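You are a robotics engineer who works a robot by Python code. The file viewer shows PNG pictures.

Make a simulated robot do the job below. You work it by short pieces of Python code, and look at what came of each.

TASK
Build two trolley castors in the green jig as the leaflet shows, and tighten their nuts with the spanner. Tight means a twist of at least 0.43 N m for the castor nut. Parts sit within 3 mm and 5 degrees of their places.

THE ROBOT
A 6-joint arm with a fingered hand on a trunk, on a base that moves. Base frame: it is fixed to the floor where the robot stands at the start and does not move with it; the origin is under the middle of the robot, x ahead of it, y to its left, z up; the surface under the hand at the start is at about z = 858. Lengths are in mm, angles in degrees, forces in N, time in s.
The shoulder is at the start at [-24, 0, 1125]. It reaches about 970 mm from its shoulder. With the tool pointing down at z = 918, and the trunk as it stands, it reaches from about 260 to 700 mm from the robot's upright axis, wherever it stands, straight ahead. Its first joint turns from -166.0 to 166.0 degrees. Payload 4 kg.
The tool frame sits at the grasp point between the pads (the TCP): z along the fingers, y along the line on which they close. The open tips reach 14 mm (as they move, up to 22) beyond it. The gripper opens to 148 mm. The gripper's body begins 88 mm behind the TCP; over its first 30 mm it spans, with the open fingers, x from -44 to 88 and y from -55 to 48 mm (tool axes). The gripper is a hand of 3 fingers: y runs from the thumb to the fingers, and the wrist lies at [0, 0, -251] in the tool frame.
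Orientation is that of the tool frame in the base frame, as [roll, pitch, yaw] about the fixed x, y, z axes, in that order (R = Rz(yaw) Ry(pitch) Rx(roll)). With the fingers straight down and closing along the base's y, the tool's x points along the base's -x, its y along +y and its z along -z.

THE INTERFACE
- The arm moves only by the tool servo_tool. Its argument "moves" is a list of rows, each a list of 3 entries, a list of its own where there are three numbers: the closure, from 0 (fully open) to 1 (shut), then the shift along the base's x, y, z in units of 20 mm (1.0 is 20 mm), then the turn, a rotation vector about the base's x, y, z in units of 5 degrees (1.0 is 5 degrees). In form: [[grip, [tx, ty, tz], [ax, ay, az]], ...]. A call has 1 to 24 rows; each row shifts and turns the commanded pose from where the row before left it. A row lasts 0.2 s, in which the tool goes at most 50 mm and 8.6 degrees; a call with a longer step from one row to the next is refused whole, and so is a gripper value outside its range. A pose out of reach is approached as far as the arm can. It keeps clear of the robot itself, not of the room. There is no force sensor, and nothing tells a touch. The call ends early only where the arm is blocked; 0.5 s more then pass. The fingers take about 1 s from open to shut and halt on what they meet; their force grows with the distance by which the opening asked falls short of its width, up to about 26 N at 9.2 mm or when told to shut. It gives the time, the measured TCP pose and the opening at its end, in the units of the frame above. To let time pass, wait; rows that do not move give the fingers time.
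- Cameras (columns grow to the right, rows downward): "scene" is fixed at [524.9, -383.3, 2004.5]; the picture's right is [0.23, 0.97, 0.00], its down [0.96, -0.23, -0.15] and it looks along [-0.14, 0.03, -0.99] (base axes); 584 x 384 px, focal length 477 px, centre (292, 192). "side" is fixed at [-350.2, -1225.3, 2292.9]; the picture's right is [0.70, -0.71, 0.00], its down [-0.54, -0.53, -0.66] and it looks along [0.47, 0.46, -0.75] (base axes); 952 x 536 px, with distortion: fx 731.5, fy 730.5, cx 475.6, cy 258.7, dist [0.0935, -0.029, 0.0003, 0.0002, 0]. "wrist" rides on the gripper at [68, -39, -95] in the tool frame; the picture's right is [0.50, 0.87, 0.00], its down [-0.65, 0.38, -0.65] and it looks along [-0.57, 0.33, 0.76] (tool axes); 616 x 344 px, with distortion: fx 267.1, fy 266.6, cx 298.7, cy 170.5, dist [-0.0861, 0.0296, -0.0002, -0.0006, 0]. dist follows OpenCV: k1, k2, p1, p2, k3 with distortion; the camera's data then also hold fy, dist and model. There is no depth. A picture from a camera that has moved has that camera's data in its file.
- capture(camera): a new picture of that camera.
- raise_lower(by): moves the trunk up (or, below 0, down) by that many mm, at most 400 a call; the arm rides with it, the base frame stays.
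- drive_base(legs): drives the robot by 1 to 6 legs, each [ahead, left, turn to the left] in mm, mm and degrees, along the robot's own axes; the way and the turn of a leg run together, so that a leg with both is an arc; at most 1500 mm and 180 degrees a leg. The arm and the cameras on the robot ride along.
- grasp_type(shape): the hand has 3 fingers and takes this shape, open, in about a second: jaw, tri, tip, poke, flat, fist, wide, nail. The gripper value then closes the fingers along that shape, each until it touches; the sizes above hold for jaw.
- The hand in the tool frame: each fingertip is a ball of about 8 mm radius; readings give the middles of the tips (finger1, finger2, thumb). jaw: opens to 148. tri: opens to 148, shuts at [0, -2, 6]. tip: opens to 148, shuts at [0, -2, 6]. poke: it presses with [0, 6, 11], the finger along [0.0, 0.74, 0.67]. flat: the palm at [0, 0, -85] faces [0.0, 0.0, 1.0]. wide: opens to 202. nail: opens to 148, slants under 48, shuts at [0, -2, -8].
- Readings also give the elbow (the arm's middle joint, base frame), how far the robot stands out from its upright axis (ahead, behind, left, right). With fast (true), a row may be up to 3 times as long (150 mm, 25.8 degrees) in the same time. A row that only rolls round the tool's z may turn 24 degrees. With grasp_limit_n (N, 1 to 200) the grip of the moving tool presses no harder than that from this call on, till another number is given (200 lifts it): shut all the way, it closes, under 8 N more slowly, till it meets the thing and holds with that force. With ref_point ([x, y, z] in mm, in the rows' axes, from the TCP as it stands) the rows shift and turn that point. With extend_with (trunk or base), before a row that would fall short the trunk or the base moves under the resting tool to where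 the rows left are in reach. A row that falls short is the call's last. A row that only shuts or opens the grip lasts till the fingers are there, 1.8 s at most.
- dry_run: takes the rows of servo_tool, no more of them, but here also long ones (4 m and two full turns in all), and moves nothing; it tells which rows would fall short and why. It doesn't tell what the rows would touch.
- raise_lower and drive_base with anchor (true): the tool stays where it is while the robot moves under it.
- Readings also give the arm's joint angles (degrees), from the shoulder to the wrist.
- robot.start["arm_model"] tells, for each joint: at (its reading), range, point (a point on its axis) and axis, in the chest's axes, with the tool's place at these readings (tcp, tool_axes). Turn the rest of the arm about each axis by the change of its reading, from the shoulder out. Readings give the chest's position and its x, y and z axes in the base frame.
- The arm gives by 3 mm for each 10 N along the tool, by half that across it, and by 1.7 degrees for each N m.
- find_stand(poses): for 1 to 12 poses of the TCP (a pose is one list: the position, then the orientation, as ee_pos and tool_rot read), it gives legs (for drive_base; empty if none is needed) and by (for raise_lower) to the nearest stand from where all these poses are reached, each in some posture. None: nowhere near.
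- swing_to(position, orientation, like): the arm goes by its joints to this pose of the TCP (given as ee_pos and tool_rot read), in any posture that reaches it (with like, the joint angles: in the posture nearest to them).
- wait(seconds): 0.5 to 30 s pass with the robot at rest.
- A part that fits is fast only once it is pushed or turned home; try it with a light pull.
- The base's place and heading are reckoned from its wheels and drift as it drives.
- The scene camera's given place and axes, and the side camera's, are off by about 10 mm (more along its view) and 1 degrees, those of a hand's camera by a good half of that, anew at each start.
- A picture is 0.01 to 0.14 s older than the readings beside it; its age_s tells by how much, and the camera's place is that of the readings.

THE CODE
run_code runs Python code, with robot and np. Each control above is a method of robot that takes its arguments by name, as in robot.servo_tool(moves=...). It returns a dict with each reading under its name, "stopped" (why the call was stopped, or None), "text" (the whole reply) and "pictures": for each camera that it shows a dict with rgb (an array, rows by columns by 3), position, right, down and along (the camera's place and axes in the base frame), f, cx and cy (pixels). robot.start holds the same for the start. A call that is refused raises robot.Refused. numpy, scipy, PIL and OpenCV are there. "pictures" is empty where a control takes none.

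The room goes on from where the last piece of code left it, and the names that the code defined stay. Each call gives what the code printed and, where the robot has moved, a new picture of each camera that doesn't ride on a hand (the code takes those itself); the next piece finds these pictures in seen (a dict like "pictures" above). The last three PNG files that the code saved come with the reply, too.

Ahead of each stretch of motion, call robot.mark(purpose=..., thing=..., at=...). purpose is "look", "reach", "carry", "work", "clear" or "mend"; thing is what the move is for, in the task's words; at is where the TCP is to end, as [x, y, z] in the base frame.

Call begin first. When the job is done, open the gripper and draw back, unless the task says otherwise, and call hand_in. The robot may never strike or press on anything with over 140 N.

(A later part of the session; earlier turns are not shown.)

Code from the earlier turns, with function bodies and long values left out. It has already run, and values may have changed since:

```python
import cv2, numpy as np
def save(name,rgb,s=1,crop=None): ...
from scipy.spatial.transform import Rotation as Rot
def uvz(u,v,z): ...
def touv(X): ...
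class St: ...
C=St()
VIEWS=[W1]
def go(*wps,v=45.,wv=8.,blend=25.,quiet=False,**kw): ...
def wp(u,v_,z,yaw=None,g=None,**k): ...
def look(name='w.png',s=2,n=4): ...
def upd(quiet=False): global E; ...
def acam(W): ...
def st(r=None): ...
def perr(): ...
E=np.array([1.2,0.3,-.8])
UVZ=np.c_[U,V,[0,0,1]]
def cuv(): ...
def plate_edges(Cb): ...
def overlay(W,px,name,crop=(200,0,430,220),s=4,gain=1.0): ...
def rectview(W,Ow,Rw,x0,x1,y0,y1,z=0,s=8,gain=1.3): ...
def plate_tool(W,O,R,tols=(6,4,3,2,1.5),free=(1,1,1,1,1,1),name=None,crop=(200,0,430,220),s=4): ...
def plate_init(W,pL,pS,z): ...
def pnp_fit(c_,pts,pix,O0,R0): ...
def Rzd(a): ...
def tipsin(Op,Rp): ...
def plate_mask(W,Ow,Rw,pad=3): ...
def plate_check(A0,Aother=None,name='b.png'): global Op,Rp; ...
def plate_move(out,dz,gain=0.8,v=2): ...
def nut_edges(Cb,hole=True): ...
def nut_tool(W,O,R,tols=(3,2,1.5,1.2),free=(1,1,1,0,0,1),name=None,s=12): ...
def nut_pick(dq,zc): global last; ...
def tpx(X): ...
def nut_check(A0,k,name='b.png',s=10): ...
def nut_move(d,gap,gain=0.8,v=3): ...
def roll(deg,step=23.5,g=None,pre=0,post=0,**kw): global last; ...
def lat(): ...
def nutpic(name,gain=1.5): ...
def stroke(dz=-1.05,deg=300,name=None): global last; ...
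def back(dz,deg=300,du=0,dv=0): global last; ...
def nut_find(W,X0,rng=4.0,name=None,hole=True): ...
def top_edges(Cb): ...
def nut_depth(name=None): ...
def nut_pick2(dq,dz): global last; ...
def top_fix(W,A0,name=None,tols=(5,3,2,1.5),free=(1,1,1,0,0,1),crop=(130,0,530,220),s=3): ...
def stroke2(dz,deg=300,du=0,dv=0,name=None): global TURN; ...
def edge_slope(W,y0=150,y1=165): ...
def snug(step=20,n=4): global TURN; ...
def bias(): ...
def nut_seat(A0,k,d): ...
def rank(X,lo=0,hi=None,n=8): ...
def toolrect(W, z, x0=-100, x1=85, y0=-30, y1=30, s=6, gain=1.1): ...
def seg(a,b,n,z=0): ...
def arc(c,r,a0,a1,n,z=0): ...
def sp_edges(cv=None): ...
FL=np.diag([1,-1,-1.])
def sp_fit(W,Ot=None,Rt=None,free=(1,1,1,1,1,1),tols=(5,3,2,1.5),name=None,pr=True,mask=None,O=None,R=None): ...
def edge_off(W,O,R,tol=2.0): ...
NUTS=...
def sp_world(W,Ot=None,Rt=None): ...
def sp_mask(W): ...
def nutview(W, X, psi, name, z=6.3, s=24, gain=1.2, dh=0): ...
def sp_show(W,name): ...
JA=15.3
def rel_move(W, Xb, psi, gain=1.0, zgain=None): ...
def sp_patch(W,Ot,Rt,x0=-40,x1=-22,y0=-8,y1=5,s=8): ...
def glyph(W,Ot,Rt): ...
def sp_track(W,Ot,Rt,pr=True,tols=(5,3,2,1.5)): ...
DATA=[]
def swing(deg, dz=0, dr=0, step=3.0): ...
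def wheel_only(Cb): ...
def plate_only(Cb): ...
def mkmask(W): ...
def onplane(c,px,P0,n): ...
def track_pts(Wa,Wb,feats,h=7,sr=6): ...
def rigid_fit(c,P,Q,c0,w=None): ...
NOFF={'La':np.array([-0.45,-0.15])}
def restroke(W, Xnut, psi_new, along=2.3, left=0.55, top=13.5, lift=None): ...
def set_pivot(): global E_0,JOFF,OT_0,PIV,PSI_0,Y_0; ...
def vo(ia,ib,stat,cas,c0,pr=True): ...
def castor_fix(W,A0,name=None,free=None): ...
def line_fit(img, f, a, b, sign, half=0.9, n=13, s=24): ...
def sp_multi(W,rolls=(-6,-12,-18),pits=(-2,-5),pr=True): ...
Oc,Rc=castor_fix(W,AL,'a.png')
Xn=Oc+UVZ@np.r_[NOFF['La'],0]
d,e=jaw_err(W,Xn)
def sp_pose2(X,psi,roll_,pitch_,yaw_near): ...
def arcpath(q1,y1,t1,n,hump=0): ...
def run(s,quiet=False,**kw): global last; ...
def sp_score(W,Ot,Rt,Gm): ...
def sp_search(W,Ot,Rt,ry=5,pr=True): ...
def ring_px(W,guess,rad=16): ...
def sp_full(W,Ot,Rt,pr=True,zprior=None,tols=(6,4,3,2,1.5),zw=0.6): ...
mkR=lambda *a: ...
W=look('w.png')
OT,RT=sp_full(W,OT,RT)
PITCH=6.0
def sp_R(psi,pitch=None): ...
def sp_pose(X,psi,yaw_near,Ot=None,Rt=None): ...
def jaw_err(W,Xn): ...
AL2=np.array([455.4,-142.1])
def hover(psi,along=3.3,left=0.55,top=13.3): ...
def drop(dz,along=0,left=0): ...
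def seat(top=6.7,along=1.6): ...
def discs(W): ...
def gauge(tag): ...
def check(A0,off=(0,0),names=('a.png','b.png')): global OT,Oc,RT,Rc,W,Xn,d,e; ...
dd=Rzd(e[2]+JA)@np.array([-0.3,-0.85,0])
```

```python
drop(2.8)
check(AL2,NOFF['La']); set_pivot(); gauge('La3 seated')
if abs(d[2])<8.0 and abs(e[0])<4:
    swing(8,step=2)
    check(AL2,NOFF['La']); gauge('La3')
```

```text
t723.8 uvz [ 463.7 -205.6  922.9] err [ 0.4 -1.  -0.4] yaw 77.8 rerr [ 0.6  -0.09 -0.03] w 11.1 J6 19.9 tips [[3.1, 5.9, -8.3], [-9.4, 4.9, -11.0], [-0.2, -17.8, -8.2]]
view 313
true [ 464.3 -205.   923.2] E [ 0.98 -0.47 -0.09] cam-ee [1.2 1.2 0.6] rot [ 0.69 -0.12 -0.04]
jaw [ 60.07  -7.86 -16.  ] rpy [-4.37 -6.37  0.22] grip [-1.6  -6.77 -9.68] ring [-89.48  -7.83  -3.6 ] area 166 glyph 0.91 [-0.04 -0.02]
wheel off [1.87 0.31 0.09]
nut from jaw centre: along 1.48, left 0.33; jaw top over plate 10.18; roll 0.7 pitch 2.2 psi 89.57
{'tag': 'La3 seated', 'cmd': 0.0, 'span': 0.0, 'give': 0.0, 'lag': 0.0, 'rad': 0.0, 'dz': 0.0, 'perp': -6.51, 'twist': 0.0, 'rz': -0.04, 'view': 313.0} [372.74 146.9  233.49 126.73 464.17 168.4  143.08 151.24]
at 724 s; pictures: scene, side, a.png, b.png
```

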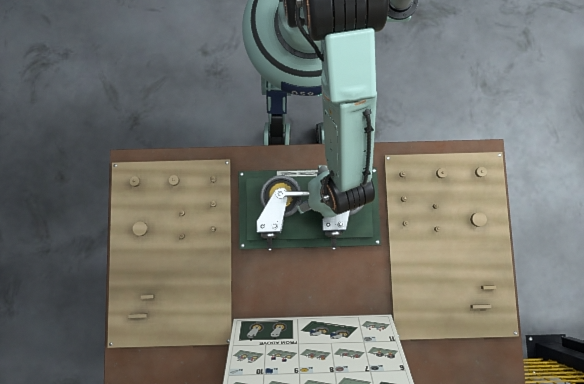

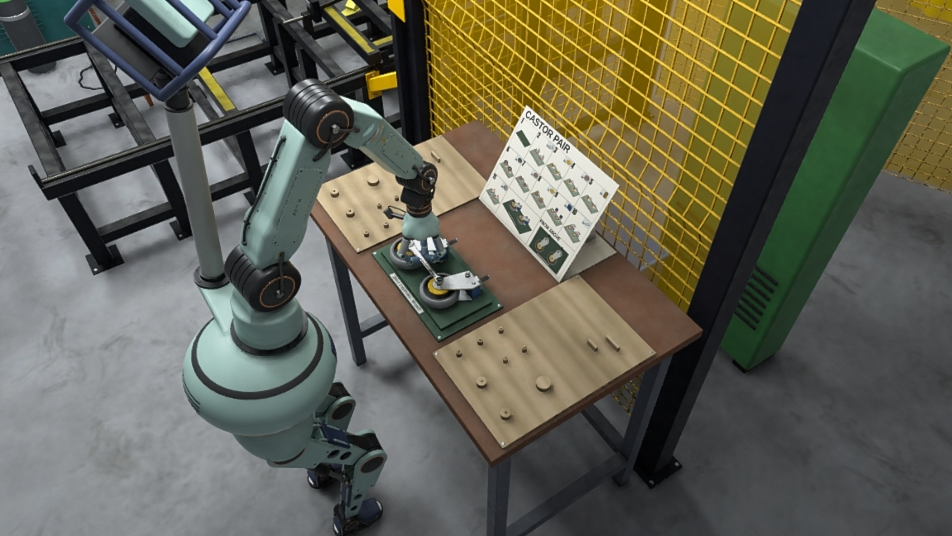

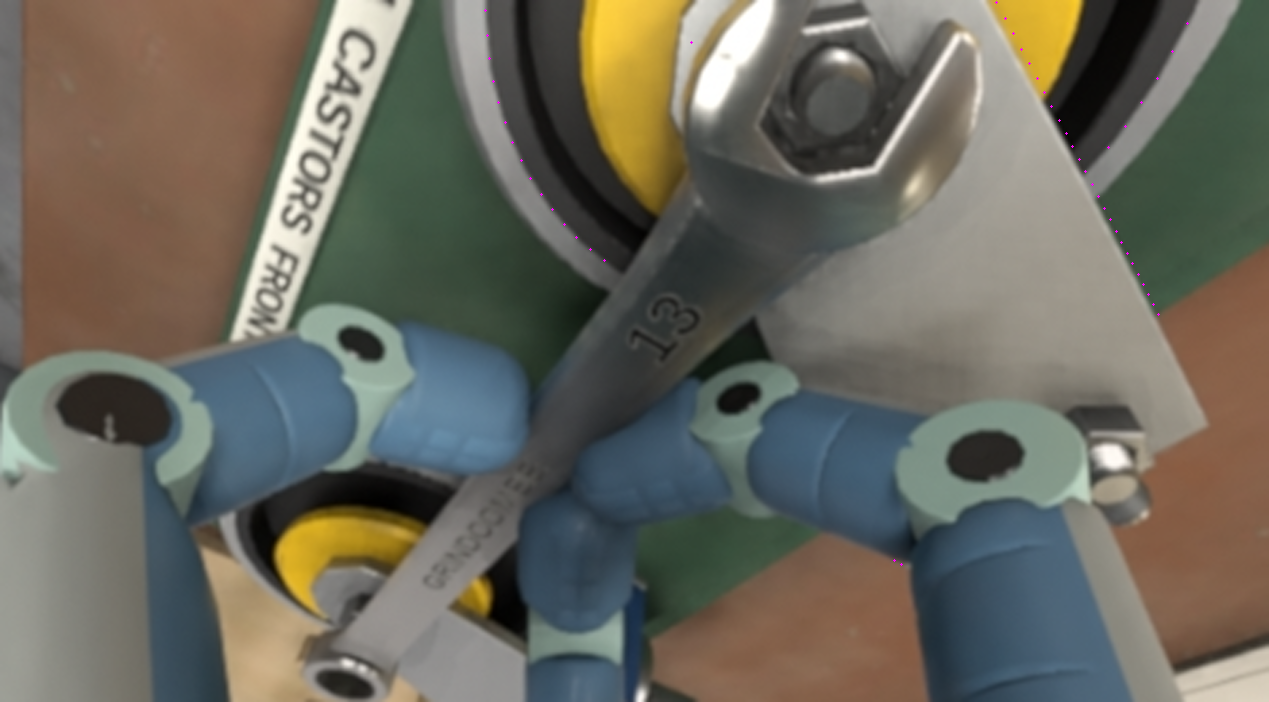

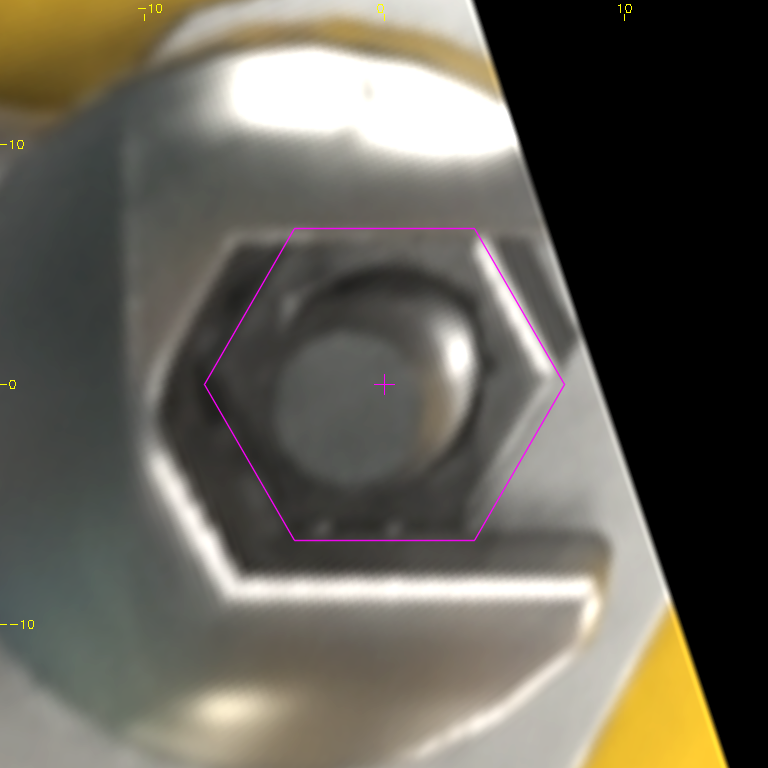

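```python
import inspect
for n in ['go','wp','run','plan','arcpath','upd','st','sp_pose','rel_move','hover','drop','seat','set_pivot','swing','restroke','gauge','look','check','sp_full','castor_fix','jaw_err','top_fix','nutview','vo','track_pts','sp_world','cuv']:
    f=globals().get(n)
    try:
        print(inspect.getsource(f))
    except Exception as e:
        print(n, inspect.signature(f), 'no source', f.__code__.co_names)
```

```text
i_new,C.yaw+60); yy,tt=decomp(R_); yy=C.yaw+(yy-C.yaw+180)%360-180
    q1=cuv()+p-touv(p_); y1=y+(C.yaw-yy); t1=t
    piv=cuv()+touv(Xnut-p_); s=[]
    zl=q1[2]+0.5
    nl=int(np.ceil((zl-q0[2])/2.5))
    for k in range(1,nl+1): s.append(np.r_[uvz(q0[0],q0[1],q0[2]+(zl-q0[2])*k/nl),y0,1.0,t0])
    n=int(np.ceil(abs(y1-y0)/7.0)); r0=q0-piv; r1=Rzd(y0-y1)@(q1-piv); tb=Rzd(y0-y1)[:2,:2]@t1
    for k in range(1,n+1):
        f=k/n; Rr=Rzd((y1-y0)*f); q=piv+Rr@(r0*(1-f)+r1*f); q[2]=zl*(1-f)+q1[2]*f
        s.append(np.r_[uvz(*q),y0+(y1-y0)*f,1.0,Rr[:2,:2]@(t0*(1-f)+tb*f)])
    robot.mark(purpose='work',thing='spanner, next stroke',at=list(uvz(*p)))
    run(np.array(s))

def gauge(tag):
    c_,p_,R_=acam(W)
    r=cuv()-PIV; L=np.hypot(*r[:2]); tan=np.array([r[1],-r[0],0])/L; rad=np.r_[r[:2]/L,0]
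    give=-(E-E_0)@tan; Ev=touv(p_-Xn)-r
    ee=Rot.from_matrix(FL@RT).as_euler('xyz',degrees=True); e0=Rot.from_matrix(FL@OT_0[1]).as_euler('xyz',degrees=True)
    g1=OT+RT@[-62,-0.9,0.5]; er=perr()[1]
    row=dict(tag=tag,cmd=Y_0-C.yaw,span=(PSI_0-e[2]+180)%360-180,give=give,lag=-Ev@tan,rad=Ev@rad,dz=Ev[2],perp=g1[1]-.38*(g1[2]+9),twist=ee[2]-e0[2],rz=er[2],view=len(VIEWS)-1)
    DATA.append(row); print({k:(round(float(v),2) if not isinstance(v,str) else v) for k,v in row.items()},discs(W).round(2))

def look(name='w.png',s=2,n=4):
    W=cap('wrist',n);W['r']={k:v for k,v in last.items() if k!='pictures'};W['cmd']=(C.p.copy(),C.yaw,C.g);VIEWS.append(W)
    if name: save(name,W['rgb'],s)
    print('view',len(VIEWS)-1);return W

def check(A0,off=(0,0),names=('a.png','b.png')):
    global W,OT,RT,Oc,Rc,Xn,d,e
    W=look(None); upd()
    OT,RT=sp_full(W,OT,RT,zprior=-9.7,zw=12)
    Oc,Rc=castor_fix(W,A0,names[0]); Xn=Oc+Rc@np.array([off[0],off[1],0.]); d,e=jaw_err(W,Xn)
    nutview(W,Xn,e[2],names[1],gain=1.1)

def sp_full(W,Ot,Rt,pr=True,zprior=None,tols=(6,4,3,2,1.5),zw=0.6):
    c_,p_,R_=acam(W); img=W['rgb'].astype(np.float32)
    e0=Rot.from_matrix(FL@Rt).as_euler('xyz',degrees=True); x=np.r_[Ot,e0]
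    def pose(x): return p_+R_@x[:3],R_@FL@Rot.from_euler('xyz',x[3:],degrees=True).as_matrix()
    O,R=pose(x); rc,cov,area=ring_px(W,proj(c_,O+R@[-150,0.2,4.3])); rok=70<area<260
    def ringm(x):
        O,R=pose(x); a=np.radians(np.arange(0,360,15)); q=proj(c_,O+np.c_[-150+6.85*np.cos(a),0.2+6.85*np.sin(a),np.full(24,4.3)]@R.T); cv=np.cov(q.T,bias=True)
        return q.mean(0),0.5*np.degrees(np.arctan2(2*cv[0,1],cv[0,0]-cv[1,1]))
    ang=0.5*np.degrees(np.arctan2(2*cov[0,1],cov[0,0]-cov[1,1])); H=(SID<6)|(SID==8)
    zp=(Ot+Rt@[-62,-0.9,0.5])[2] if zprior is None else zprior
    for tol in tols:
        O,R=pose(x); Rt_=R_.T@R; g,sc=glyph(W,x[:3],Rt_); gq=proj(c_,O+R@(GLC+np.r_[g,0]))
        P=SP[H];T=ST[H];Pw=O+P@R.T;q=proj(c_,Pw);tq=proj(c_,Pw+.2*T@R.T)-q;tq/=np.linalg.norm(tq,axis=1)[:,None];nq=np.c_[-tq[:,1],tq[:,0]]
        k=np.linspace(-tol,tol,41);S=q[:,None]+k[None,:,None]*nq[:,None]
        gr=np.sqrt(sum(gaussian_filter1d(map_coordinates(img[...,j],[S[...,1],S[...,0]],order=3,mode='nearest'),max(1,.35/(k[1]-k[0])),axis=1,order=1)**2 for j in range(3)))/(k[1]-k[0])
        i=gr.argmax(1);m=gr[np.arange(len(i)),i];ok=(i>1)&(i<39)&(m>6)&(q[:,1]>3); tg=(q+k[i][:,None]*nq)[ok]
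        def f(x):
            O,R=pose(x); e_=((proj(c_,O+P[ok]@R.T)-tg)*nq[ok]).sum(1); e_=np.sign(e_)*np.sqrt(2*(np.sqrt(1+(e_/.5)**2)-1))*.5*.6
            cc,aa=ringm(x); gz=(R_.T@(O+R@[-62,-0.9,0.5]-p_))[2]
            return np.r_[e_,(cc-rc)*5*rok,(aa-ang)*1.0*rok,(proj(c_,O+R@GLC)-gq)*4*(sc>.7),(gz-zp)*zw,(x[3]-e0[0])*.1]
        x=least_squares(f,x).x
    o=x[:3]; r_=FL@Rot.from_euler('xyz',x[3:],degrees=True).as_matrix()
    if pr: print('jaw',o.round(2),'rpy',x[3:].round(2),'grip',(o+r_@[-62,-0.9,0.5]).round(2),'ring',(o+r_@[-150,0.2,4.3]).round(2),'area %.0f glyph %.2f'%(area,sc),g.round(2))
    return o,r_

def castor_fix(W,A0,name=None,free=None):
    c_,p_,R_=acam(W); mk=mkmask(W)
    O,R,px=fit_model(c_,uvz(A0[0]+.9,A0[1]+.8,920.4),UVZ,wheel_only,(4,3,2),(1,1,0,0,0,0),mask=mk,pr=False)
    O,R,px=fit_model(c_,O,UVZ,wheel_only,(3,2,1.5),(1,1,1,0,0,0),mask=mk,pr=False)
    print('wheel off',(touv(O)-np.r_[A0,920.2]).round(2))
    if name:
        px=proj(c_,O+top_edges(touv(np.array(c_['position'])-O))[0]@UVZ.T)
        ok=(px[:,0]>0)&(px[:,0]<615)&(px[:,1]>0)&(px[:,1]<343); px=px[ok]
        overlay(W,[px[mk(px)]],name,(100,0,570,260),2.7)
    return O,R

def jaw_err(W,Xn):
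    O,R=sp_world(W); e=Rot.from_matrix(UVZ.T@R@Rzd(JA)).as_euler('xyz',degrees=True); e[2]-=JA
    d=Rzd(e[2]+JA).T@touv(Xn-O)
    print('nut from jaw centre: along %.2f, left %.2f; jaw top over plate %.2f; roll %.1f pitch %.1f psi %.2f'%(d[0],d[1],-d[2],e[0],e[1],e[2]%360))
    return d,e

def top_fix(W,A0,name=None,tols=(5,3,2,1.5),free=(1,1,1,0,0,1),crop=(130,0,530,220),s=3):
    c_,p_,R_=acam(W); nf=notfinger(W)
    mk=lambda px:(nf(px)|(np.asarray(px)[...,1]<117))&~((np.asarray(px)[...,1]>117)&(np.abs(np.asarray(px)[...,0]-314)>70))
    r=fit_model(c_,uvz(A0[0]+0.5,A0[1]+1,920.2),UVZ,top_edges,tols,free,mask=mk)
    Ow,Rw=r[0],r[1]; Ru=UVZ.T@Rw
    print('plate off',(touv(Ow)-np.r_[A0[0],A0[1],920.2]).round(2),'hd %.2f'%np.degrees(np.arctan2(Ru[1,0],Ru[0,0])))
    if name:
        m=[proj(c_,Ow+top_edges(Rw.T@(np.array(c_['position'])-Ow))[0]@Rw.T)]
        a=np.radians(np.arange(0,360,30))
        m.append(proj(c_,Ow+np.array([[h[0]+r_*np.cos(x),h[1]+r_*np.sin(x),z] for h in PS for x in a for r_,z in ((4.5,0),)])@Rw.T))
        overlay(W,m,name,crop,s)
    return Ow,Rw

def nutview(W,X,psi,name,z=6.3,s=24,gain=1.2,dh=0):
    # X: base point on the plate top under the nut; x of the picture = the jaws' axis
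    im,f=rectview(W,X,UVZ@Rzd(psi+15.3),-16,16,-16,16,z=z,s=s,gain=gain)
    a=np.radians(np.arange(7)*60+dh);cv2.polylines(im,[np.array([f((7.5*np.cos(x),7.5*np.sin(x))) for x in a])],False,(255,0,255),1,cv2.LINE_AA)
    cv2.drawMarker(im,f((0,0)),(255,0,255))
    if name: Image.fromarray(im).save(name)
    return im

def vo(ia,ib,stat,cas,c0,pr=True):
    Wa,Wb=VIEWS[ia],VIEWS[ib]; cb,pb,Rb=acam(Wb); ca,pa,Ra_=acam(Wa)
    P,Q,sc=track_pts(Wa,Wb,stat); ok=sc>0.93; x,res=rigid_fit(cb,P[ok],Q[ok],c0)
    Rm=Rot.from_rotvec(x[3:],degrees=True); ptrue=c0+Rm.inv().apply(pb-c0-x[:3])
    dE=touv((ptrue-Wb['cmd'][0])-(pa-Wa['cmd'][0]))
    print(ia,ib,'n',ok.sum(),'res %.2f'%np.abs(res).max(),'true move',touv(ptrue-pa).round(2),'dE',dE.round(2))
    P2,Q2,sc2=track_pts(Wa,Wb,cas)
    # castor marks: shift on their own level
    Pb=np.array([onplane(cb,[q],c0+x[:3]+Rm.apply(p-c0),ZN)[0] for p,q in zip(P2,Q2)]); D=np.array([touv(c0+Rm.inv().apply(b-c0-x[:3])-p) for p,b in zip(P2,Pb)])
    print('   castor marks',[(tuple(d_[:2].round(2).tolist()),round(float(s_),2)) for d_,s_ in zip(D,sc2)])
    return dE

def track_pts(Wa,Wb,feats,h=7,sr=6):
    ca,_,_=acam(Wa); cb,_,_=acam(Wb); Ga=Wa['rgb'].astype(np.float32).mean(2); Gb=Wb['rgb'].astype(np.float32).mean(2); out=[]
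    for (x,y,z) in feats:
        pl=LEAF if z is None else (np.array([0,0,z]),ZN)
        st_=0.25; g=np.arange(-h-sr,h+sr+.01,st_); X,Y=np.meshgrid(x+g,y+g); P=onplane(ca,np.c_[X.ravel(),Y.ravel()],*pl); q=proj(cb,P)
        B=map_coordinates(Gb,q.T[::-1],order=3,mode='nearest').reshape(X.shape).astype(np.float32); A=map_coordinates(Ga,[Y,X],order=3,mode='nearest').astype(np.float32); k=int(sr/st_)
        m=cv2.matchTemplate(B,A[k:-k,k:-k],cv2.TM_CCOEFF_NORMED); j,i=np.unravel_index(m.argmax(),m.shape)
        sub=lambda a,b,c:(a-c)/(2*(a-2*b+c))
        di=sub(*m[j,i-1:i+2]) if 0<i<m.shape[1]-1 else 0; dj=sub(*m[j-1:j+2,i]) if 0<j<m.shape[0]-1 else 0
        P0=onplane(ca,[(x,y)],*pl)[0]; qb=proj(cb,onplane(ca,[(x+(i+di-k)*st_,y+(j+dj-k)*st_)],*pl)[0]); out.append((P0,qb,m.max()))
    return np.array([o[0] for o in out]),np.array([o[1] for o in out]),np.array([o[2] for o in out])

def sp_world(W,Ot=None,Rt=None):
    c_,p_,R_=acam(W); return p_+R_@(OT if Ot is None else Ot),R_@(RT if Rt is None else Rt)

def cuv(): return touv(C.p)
at 724 s; pictures: none, as the robot has not moved
```

```python
print(NUTS,NOFF,PITCH,JA)
for r in DATA: print({k:(round(float(v),2) if not isinstance(v,str) else v) for k,v in r.items()})
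check(AL2,NOFF['La']); save('w.png',W['rgb'],2); st()
```

```text
{'La': array([ 456.6, -141.2]), 'Ll': array([ 528.6, -157.2]), 'Ra': array([ 456.8, -291.1]), 'Rl': array([ 528.8, -307.1])} {'La': array([-0.08506417,  0.04189017])} 6.0 15.3
{'tag': 'La', 'cmd': 12.0, 'span': 11.44, 'give': 0.67, 'gy': -0.16, 'twist': 0.88, 'rad': 0.04, 'dz': -0.39, 'view': 280.0}
{'tag': 'La', 'cmd': 24.0, 'span': 22.91, 'give': 0.74, 'gy': -0.18, 'twist': 1.49, 'rad': -0.6, 'dz': -0.41, 'view': 281.0}
{'tag': 'La', 'cmd': 36.0, 'span': 35.4, 'give': -0.14, 'gy': -0.2, 'twist': 1.1, 'rad': -0.4, 'dz': -0.87, 'view': 282.0}
{'tag': 'La', 'cmd': 51.0, 'span': 50.54, 'give': -0.07, 'gy': -0.48, 'twist': 0.75, 'rad': -0.6, 'dz': -0.03, 'view': 283.0}
{'tag': 'La', 'cmd': 65.0, 'span': 63.46, 'give': 0.51, 'gy': -0.41, 'twist': 1.61, 'rad': -0.41, 'dz': 0.22, 'view': 284.0}
{'tag': 'La', 'cmd': 76.0, 'span': 74.45, 'give': 0.32, 'gy': -0.41, 'twist': 1.58, 'rad': 0.2, 'dz': 0.61, 'view': 285.0}
{'tag': 'La off', 'cmd': 74.5, 'span': 73.72, 'give': 0.11, 'gy': -0.44, 'twist': 1.03, 'rad': -0.13, 'dz': 0.05, 'view': 286.0}
{'tag': 'La2', 'cmd': 20.0, 'span': 20.73, 'give': -0.81, 'lag': -0.9, 'rad': 0.32, 'dz': 0.01, 'perp': -7.55, 'twist': -0.61, 'view': 289.0}
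{'tag': 'La2', 'cmd': 40.0, 'span': 40.04, 'give': -0.49, 'lag': -0.12, 'rad': 0.18, 'dz': -0.19, 'perp': -7.63, 'twist': 0.22, 'view': 290.0}
{'tag': 'La2', 'cmd': 62.0, 'span': 60.84, 'give': 0.43, 'lag': 1.36, 'rad': 1.34, 'dz': -0.53, 'perp': -7.58, 'twist': 1.16, 'view': 291.0}
{'tag': 'La2 off', 'cmd': 58.4, 'span': 57.98, 'give': -0.3, 'lag': 0.46, 'rad': 0.85, 'dz': 0.24, 'perp': -7.56, 'twist': 0.68, 'view': 292.0}
{'tag': 'La3 seated', 'cmd': 0.0, 'span': 0.0, 'give': 0.0, 'lag': -0.0, 'rad': -0.0, 'dz': 0.0, 'perp': -6.21, 'twist': 0.0, 'rz': 0.05, 'view': 310.0}
{'tag': 'La3 seated', 'cmd': 0.0, 'span': 0.0, 'give': 0.0, 'lag': 0.0, 'rad': 0.0, 'dz': 0.0, 'perp': -6.51, 'twist': 0.0, 'rz': -0.04, 'view': 313.0}
view 314
true [ 464.3 -205.   923.2] E [ 0.98 -0.47 -0.09] cam-ee [1.2 1.2 0.6] rot [ 0.69 -0.12 -0.04]
jaw [ 60.07  -7.86 -16.  ] rpy [-4.36 -6.37  0.21] grip [-1.6  -6.77 -9.68] ring [-89.47  -7.83  -3.6 ] area 166 glyph 0.91 [-0.04 -0.02]
wheel off [1.86 0.34 0.11]
nut from jaw centre: along 1.51, left 0.34; jaw top over plate 10.17; roll 0.7 pitch 2.2 psi 89.57
t723.8 uvz [ 463.7 -205.6  922.9] err [ 0.4 -1.  -0.4] yaw 77.8 rerr [ 0.6  -0.09 -0.03] w 11.1 J6 19.9 tips [[3.1, 5.9, -8.3], [-9.4, 4.9, -11.0], [-0.2, -17.8, -8.2]]
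at 724 s; pictures: a.png, b.png, w.png
```

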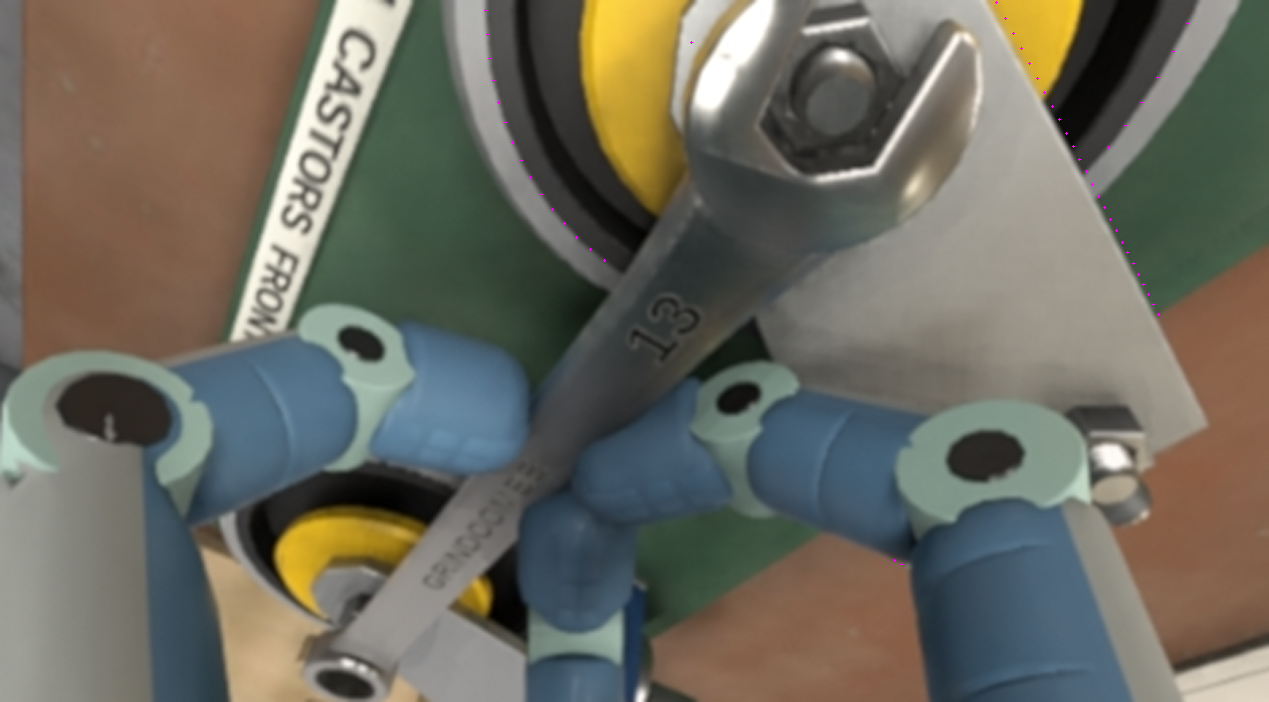

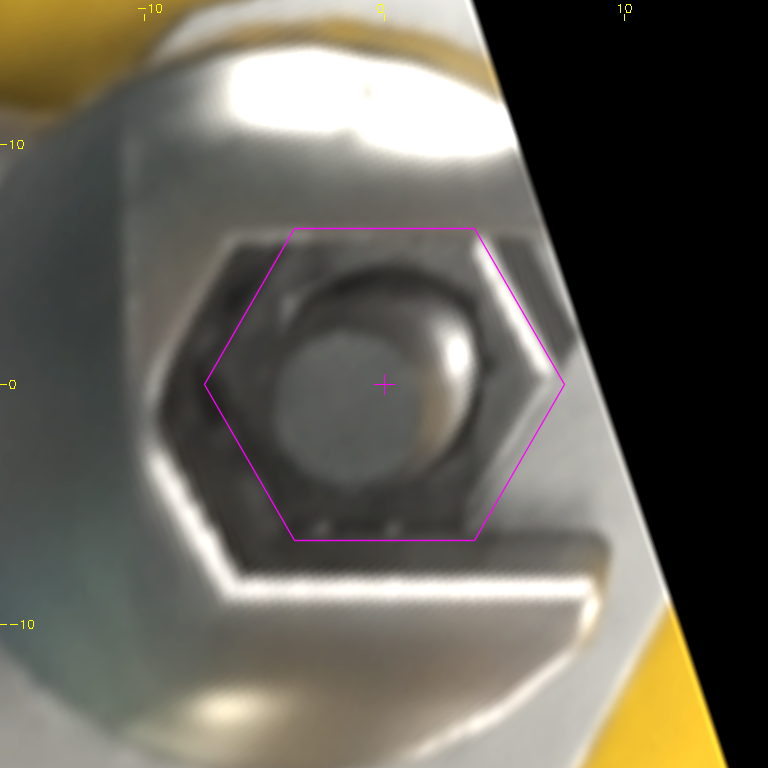

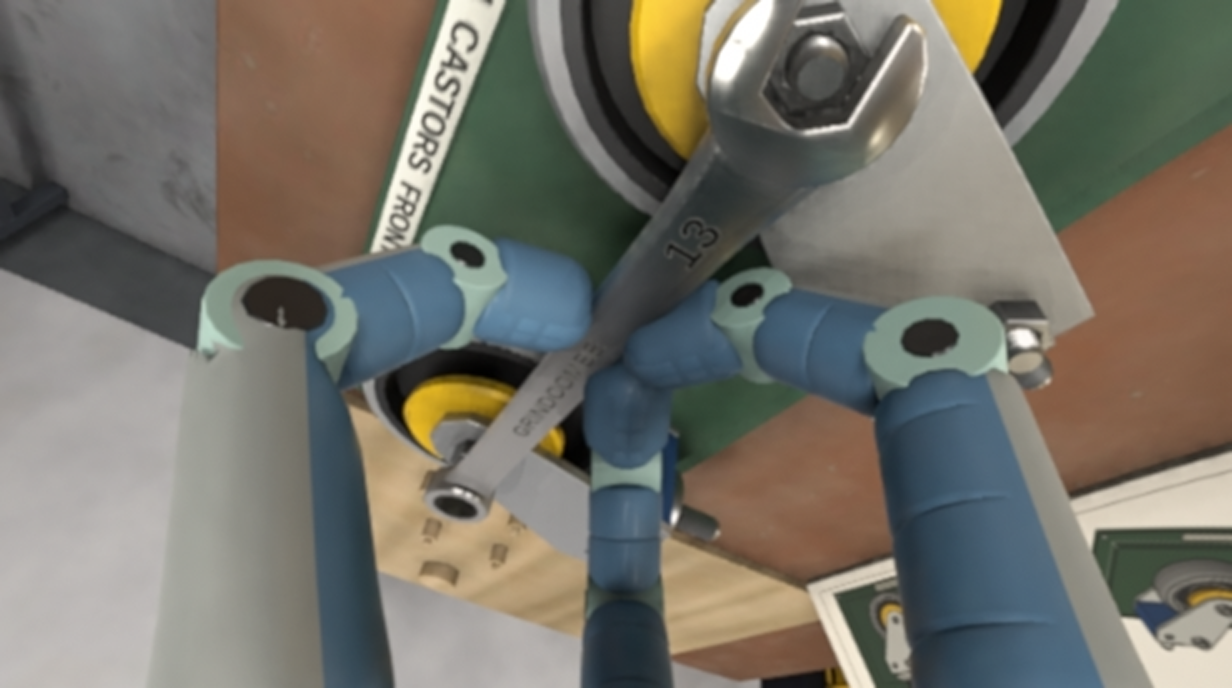

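```python
q=cuv()+np.array([-1.6,-0.3,0])
robot.mark(purpose='work',thing='spanner onto the left axle nut',at=list(uvz(*q)))
go(wp(*q,C.yaw,1.0,v=1.0))
check(AL2,NOFF['La'])
```

```text
t724.4 uvz [ 463.6 -203.9  924.3] err [1.9 1.  1. ] yaw 77.8 rerr [ 0.6  -0.09 -0.03] w 11.1 J6 20.0 tips [[3.1, 5.9, -8.3], [-9.4, 4.9, -11.0], [-0.2, -17.8, -8.2]]
view 315
true [ 463.17 -203.73  923.93] E [1.45 1.11 0.64] cam-ee [-0.9  0.3 -0.7] rot [ 0.69 -0.22 -0.07]
jaw [ 60.02  -6.56 -16.32] rpy [-3.13 -6.66 -0.95] grip [-1.63 -6.71 -9.68] ring [-89.43  -9.46  -3.18] area 165 glyph 0.90 [-0.03 -0.  ]
wheel off [2.   1.74 1.13]
nut from jaw centre: along 1.66, left 0.40; jaw top over plate 10.10; roll 1.6 pitch 1.8 psi 88.35
at 724 s; pictures: scene, side, a.png, b.png
```

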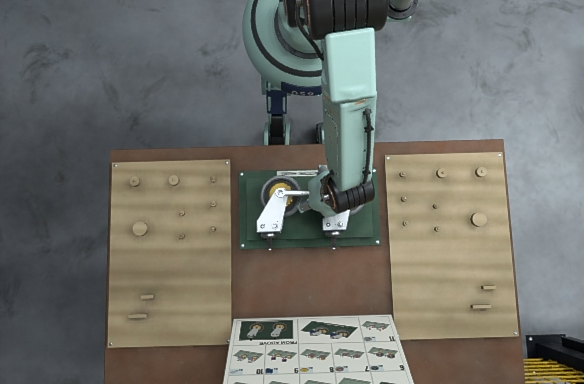

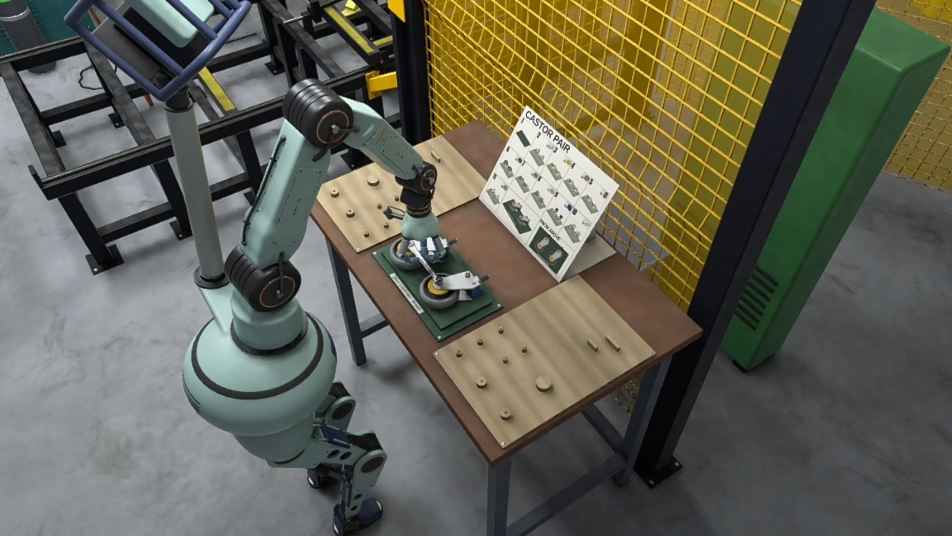

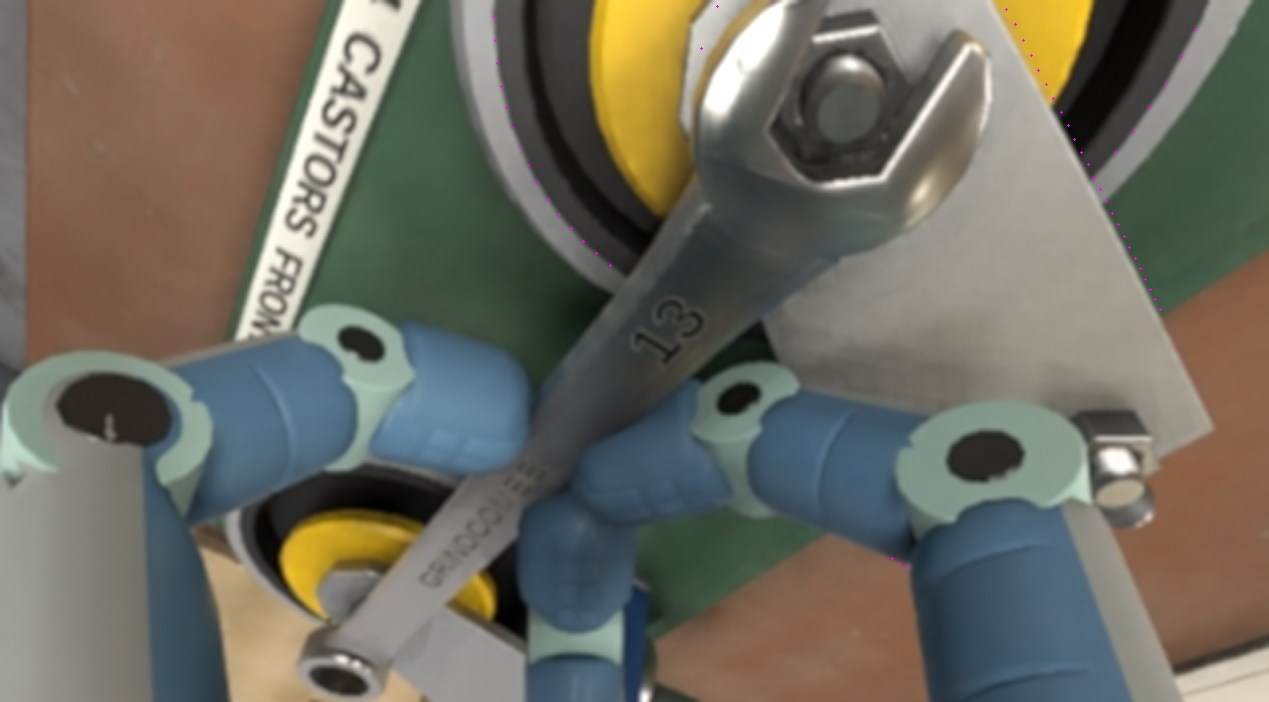

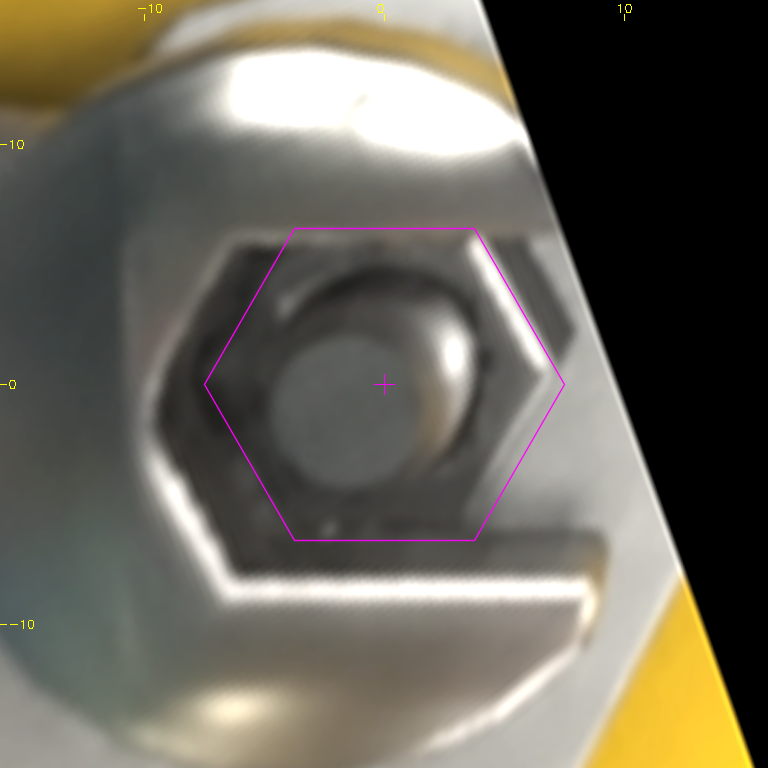

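```python
dd=Rzd(e[2]+JA)@np.array([-1.7,0,0]); q=cuv()+dd
robot.mark(purpose='work',thing='spanner onto the left axle nut',at=list(uvz(*q)))
go(wp(*q,C.yaw,1.0,v=1.0))
check(AL2,NOFF['La'])
```

```text
t724.8 uvz [ 462.1 -205.7  923.4] err [-0.1  0.8  0.1] yaw 77.8 rerr [ 0.6  -0.09 -0.03] w 11.1 J6 19.8 tips [[3.1, 5.9, -8.3], [-9.4, 4.9, -11.0], [-0.2, -17.8, -8.2]]
view 316
true [ 461.87 -205.3   922.96] E [-0.26  1.19 -0.33] cam-ee [-0.4  0.8 -0.9] rot [ 0.72 -0.22 -0.07]
jaw [ 60.21  -6.38 -15.34] rpy [-3.78 -5.75 -1.12] grip [-1.54 -6.72 -9.68] ring [-89.43  -9.79  -4.56] area 171 glyph 0.91 [-0.04 -0.01]
wheel off [0.66 1.09 0.32]
nut from jaw centre: along 2.56, left 0.33; jaw top over plate 8.95; roll 1.2 pitch 2.8 psi 88.26
at 725 s; pictures: scene, side, a.png, b.png
```

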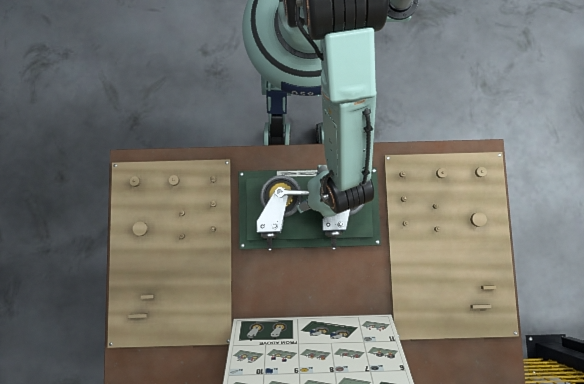

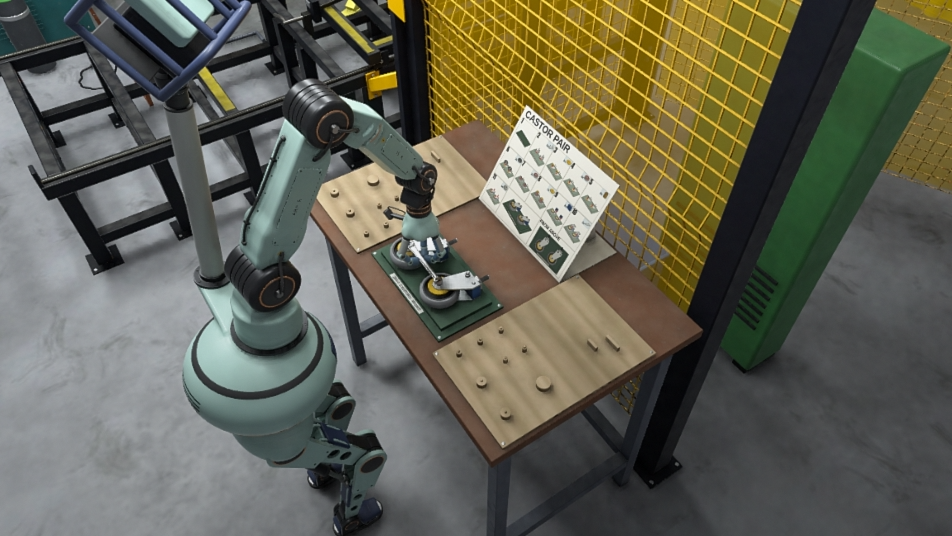

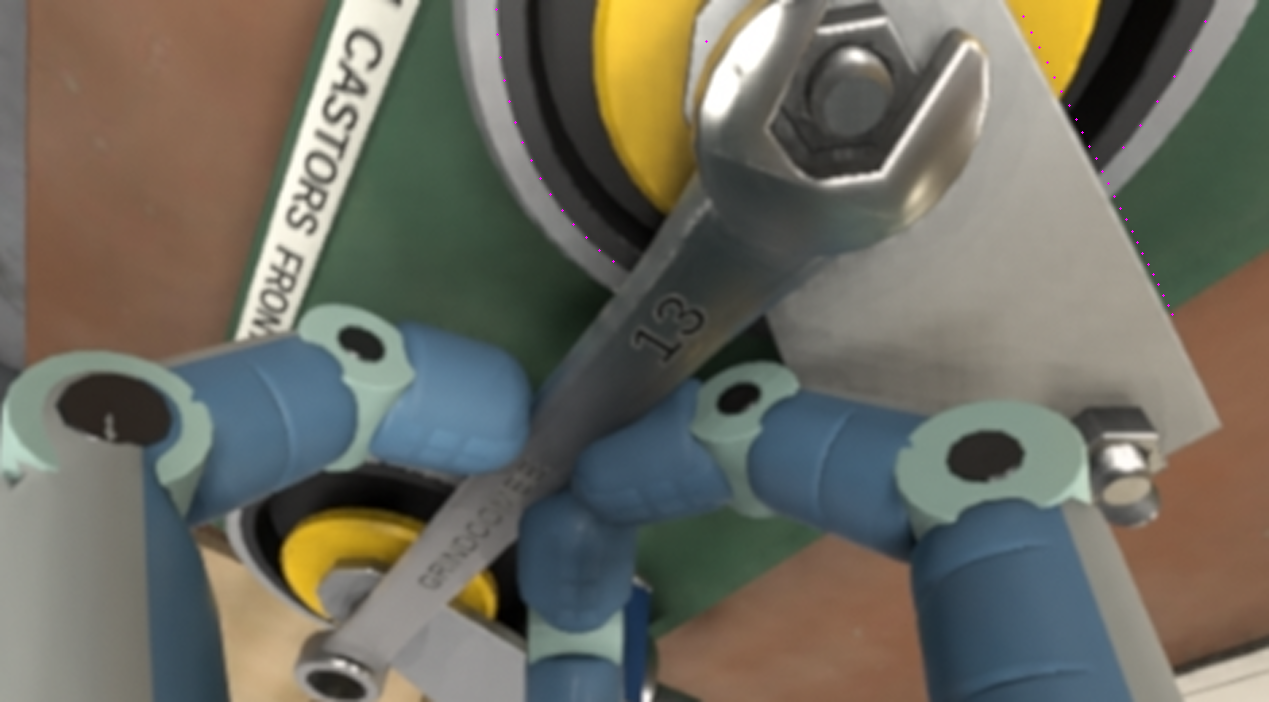

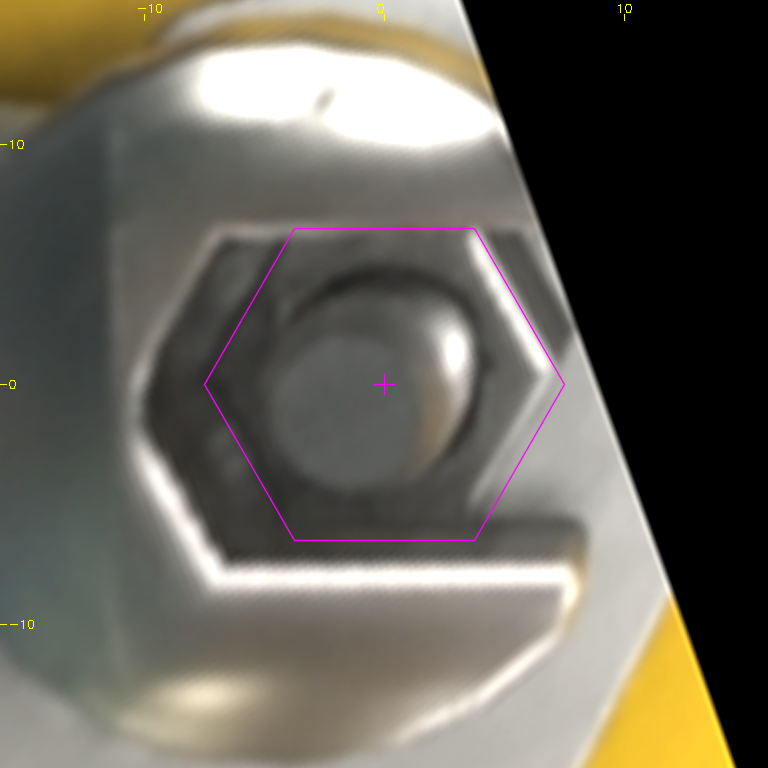

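```python
Xb=Xn+UVZ@Rzd(88.3+JA)@np.array([-2.4,-0.33,6.0])
q,y,t=rel_move(W,Xb,88.3); print((q-cuv()).round(2),y-C.yaw,(t-C.t).round(2))
robot.mark(purpose='work',thing='spanner onto the left axle nut',at=list(uvz(*q)))
go(wp(*q,y,1.0,v=1.0,t=t),wv=1.2)
check(AL2,NOFF['La'])
```

```text
[ 0.26 -0.07  0.27] -0.12302555426271056 [-2.81 -1.87]
t725.8 uvz [ 463.8 -206.8  922.1] err [ 1.4 -0.2 -1.5] yaw 77.6 rerr [ 0.51 -0.27  0.33] w 11.1 J6 27.0 tips [[3.1, 5.9, -8.3], [-9.4, 4.9, -11.0], [-0.2, -17.8, -8.2]]
view 317
true [ 463.74 -205.81  922.  ] E [ 1.35  0.75 -1.56] cam-ee [-0.2  1.9 -0.2] rot [ 0.5  -0.15  0.25]
jaw [ 60.12  -6.38 -15.97] rpy [-3.7  -6.34 -1.18] grip [-1.56 -6.78 -9.68] ring [-89.39  -9.94  -3.66] area 169 glyph 0.91 [-0.04 -0.  ]
wheel off [ 1.75  1.56 -0.01]
nut from jaw centre: along 3.31, left 0.33; jaw top over plate 5.50; roll 0.0 pitch 5.6 psi 88.51
at 726 s; pictures: scene, side, a.png, b.png
```

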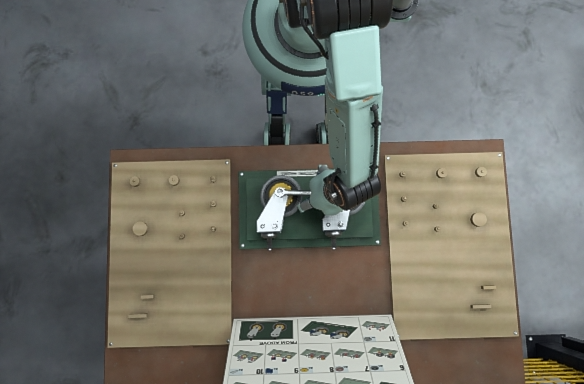

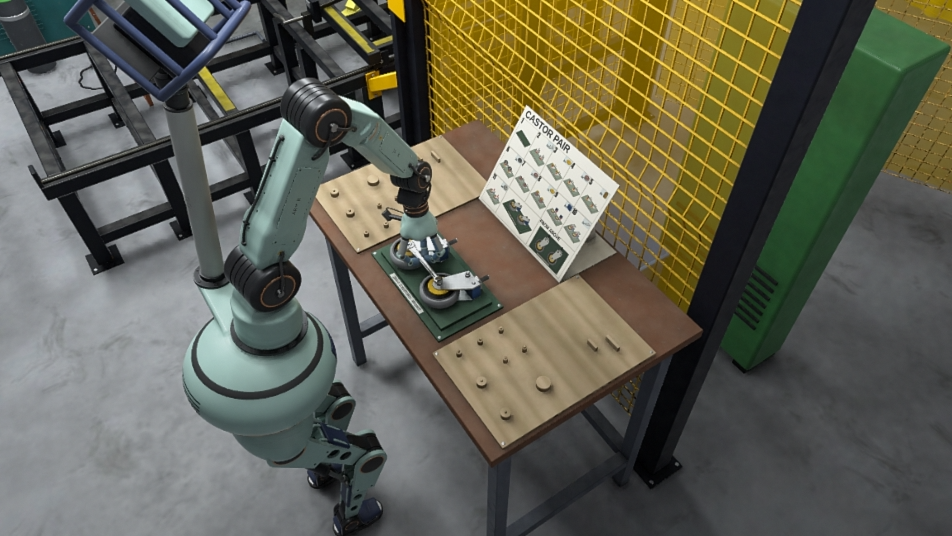

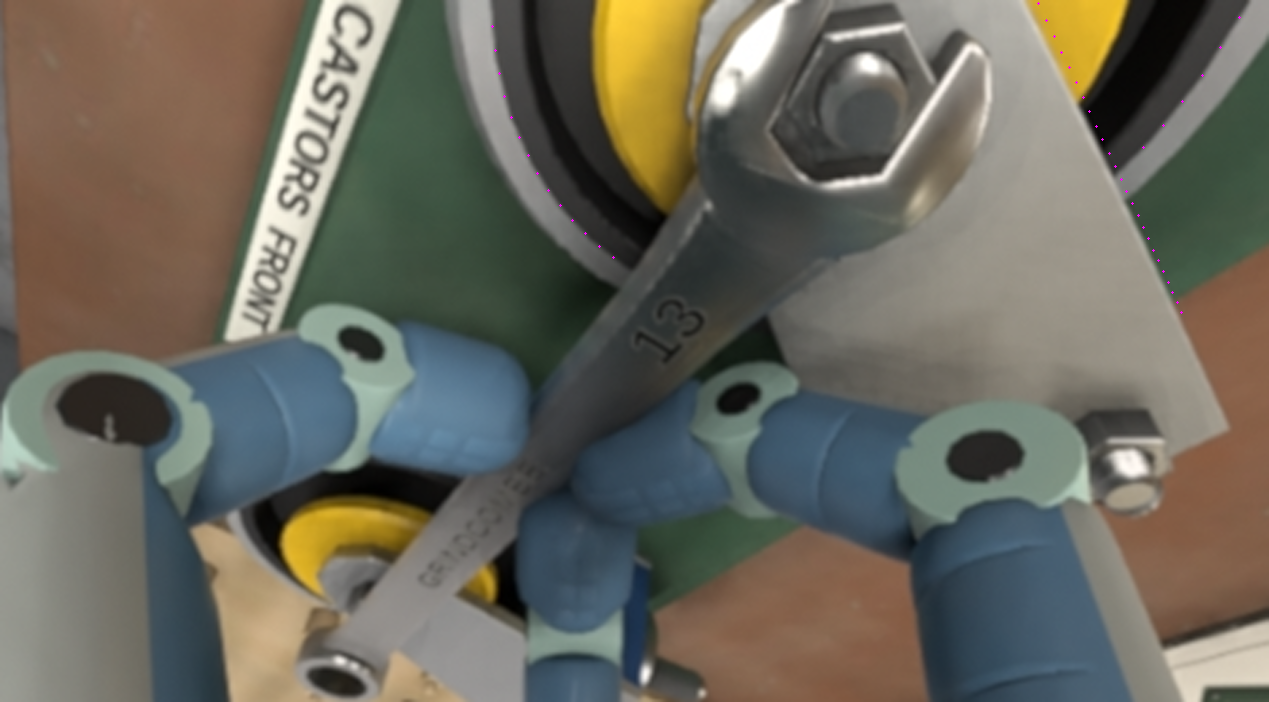

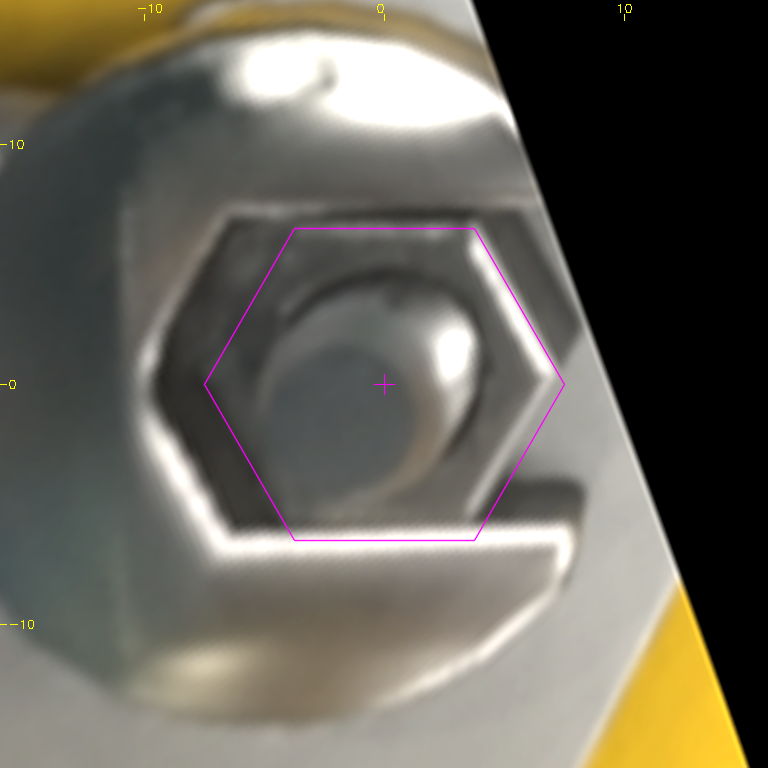

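```python
set_pivot(); gauge('La3 seated')
r=cuv()-PIV
robot.mark(purpose='work',thing='left axle nut, tighten with the spanner',at=list(uvz(*(PIV+Rzd(-60)@r))))
swing(60,dz=0.3,dr=-0.7,step=4)
check(AL2,NOFF['La']); gauge('La3')
```

```text
{'tag': 'La3 seated', 'cmd': 0.0, 'span': 0.0, 'give': 0.0, 'lag': 0.0, 'rad': 0.0, 'dz': 0.0, 'perp': -6.53, 'twist': 0.0, 'rz': 0.25, 'view': 317.0} [372.57 147.   233.48 126.74 464.02 168.43 143.05 151.23]
t729.4 uvz [ 403.  -178.3  924.7] err [-0.   1.   0.8] yaw 17.6 rerr [ 0.19 -0.48 -0.11] w 8.6 J6 72.3 tips [[2.1, 8.1, -8.6], [-9.4, 8.0, -9.2], [-0.3, -16.4, -7.9]]
view 318
true [ 403.63 -177.9   924.08] E [0.57 1.38 0.23] cam-ee [ 1.2  0.7 -1.2] rot [ 0.25 -0.57 -0.12]
jaw [ 60.33 -13.11 -20.74] rpy [-11.5  -10.87   5.25] grip [-0.35 -6.75 -9.7 ] ring [-87.24  -0.61   3.45] area 131 glyph 0.81 [-0.01 -0.04]
wheel off [-0.22  1.55 -7.83]
nut from jaw centre: along -1.86, left -4.65; jaw top over plate 20.47; roll -7.5 pitch 2.5 psi 34.07
{'tag': 'La3', 'cmd': 60.0, 'span': 54.44, 'give': -0.97, 'lag': 0.18, 'rad': -1.33, 'dz': 9.61, 'perp': -6.48, 'twist': 6.43, 'rz': -0.12, 'view': 318.0} [372.49 150.99 237.54 128.97 461.   172.09 148.66 151.44]
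at 729 s; pictures: scene, side, a.png, b.png
```

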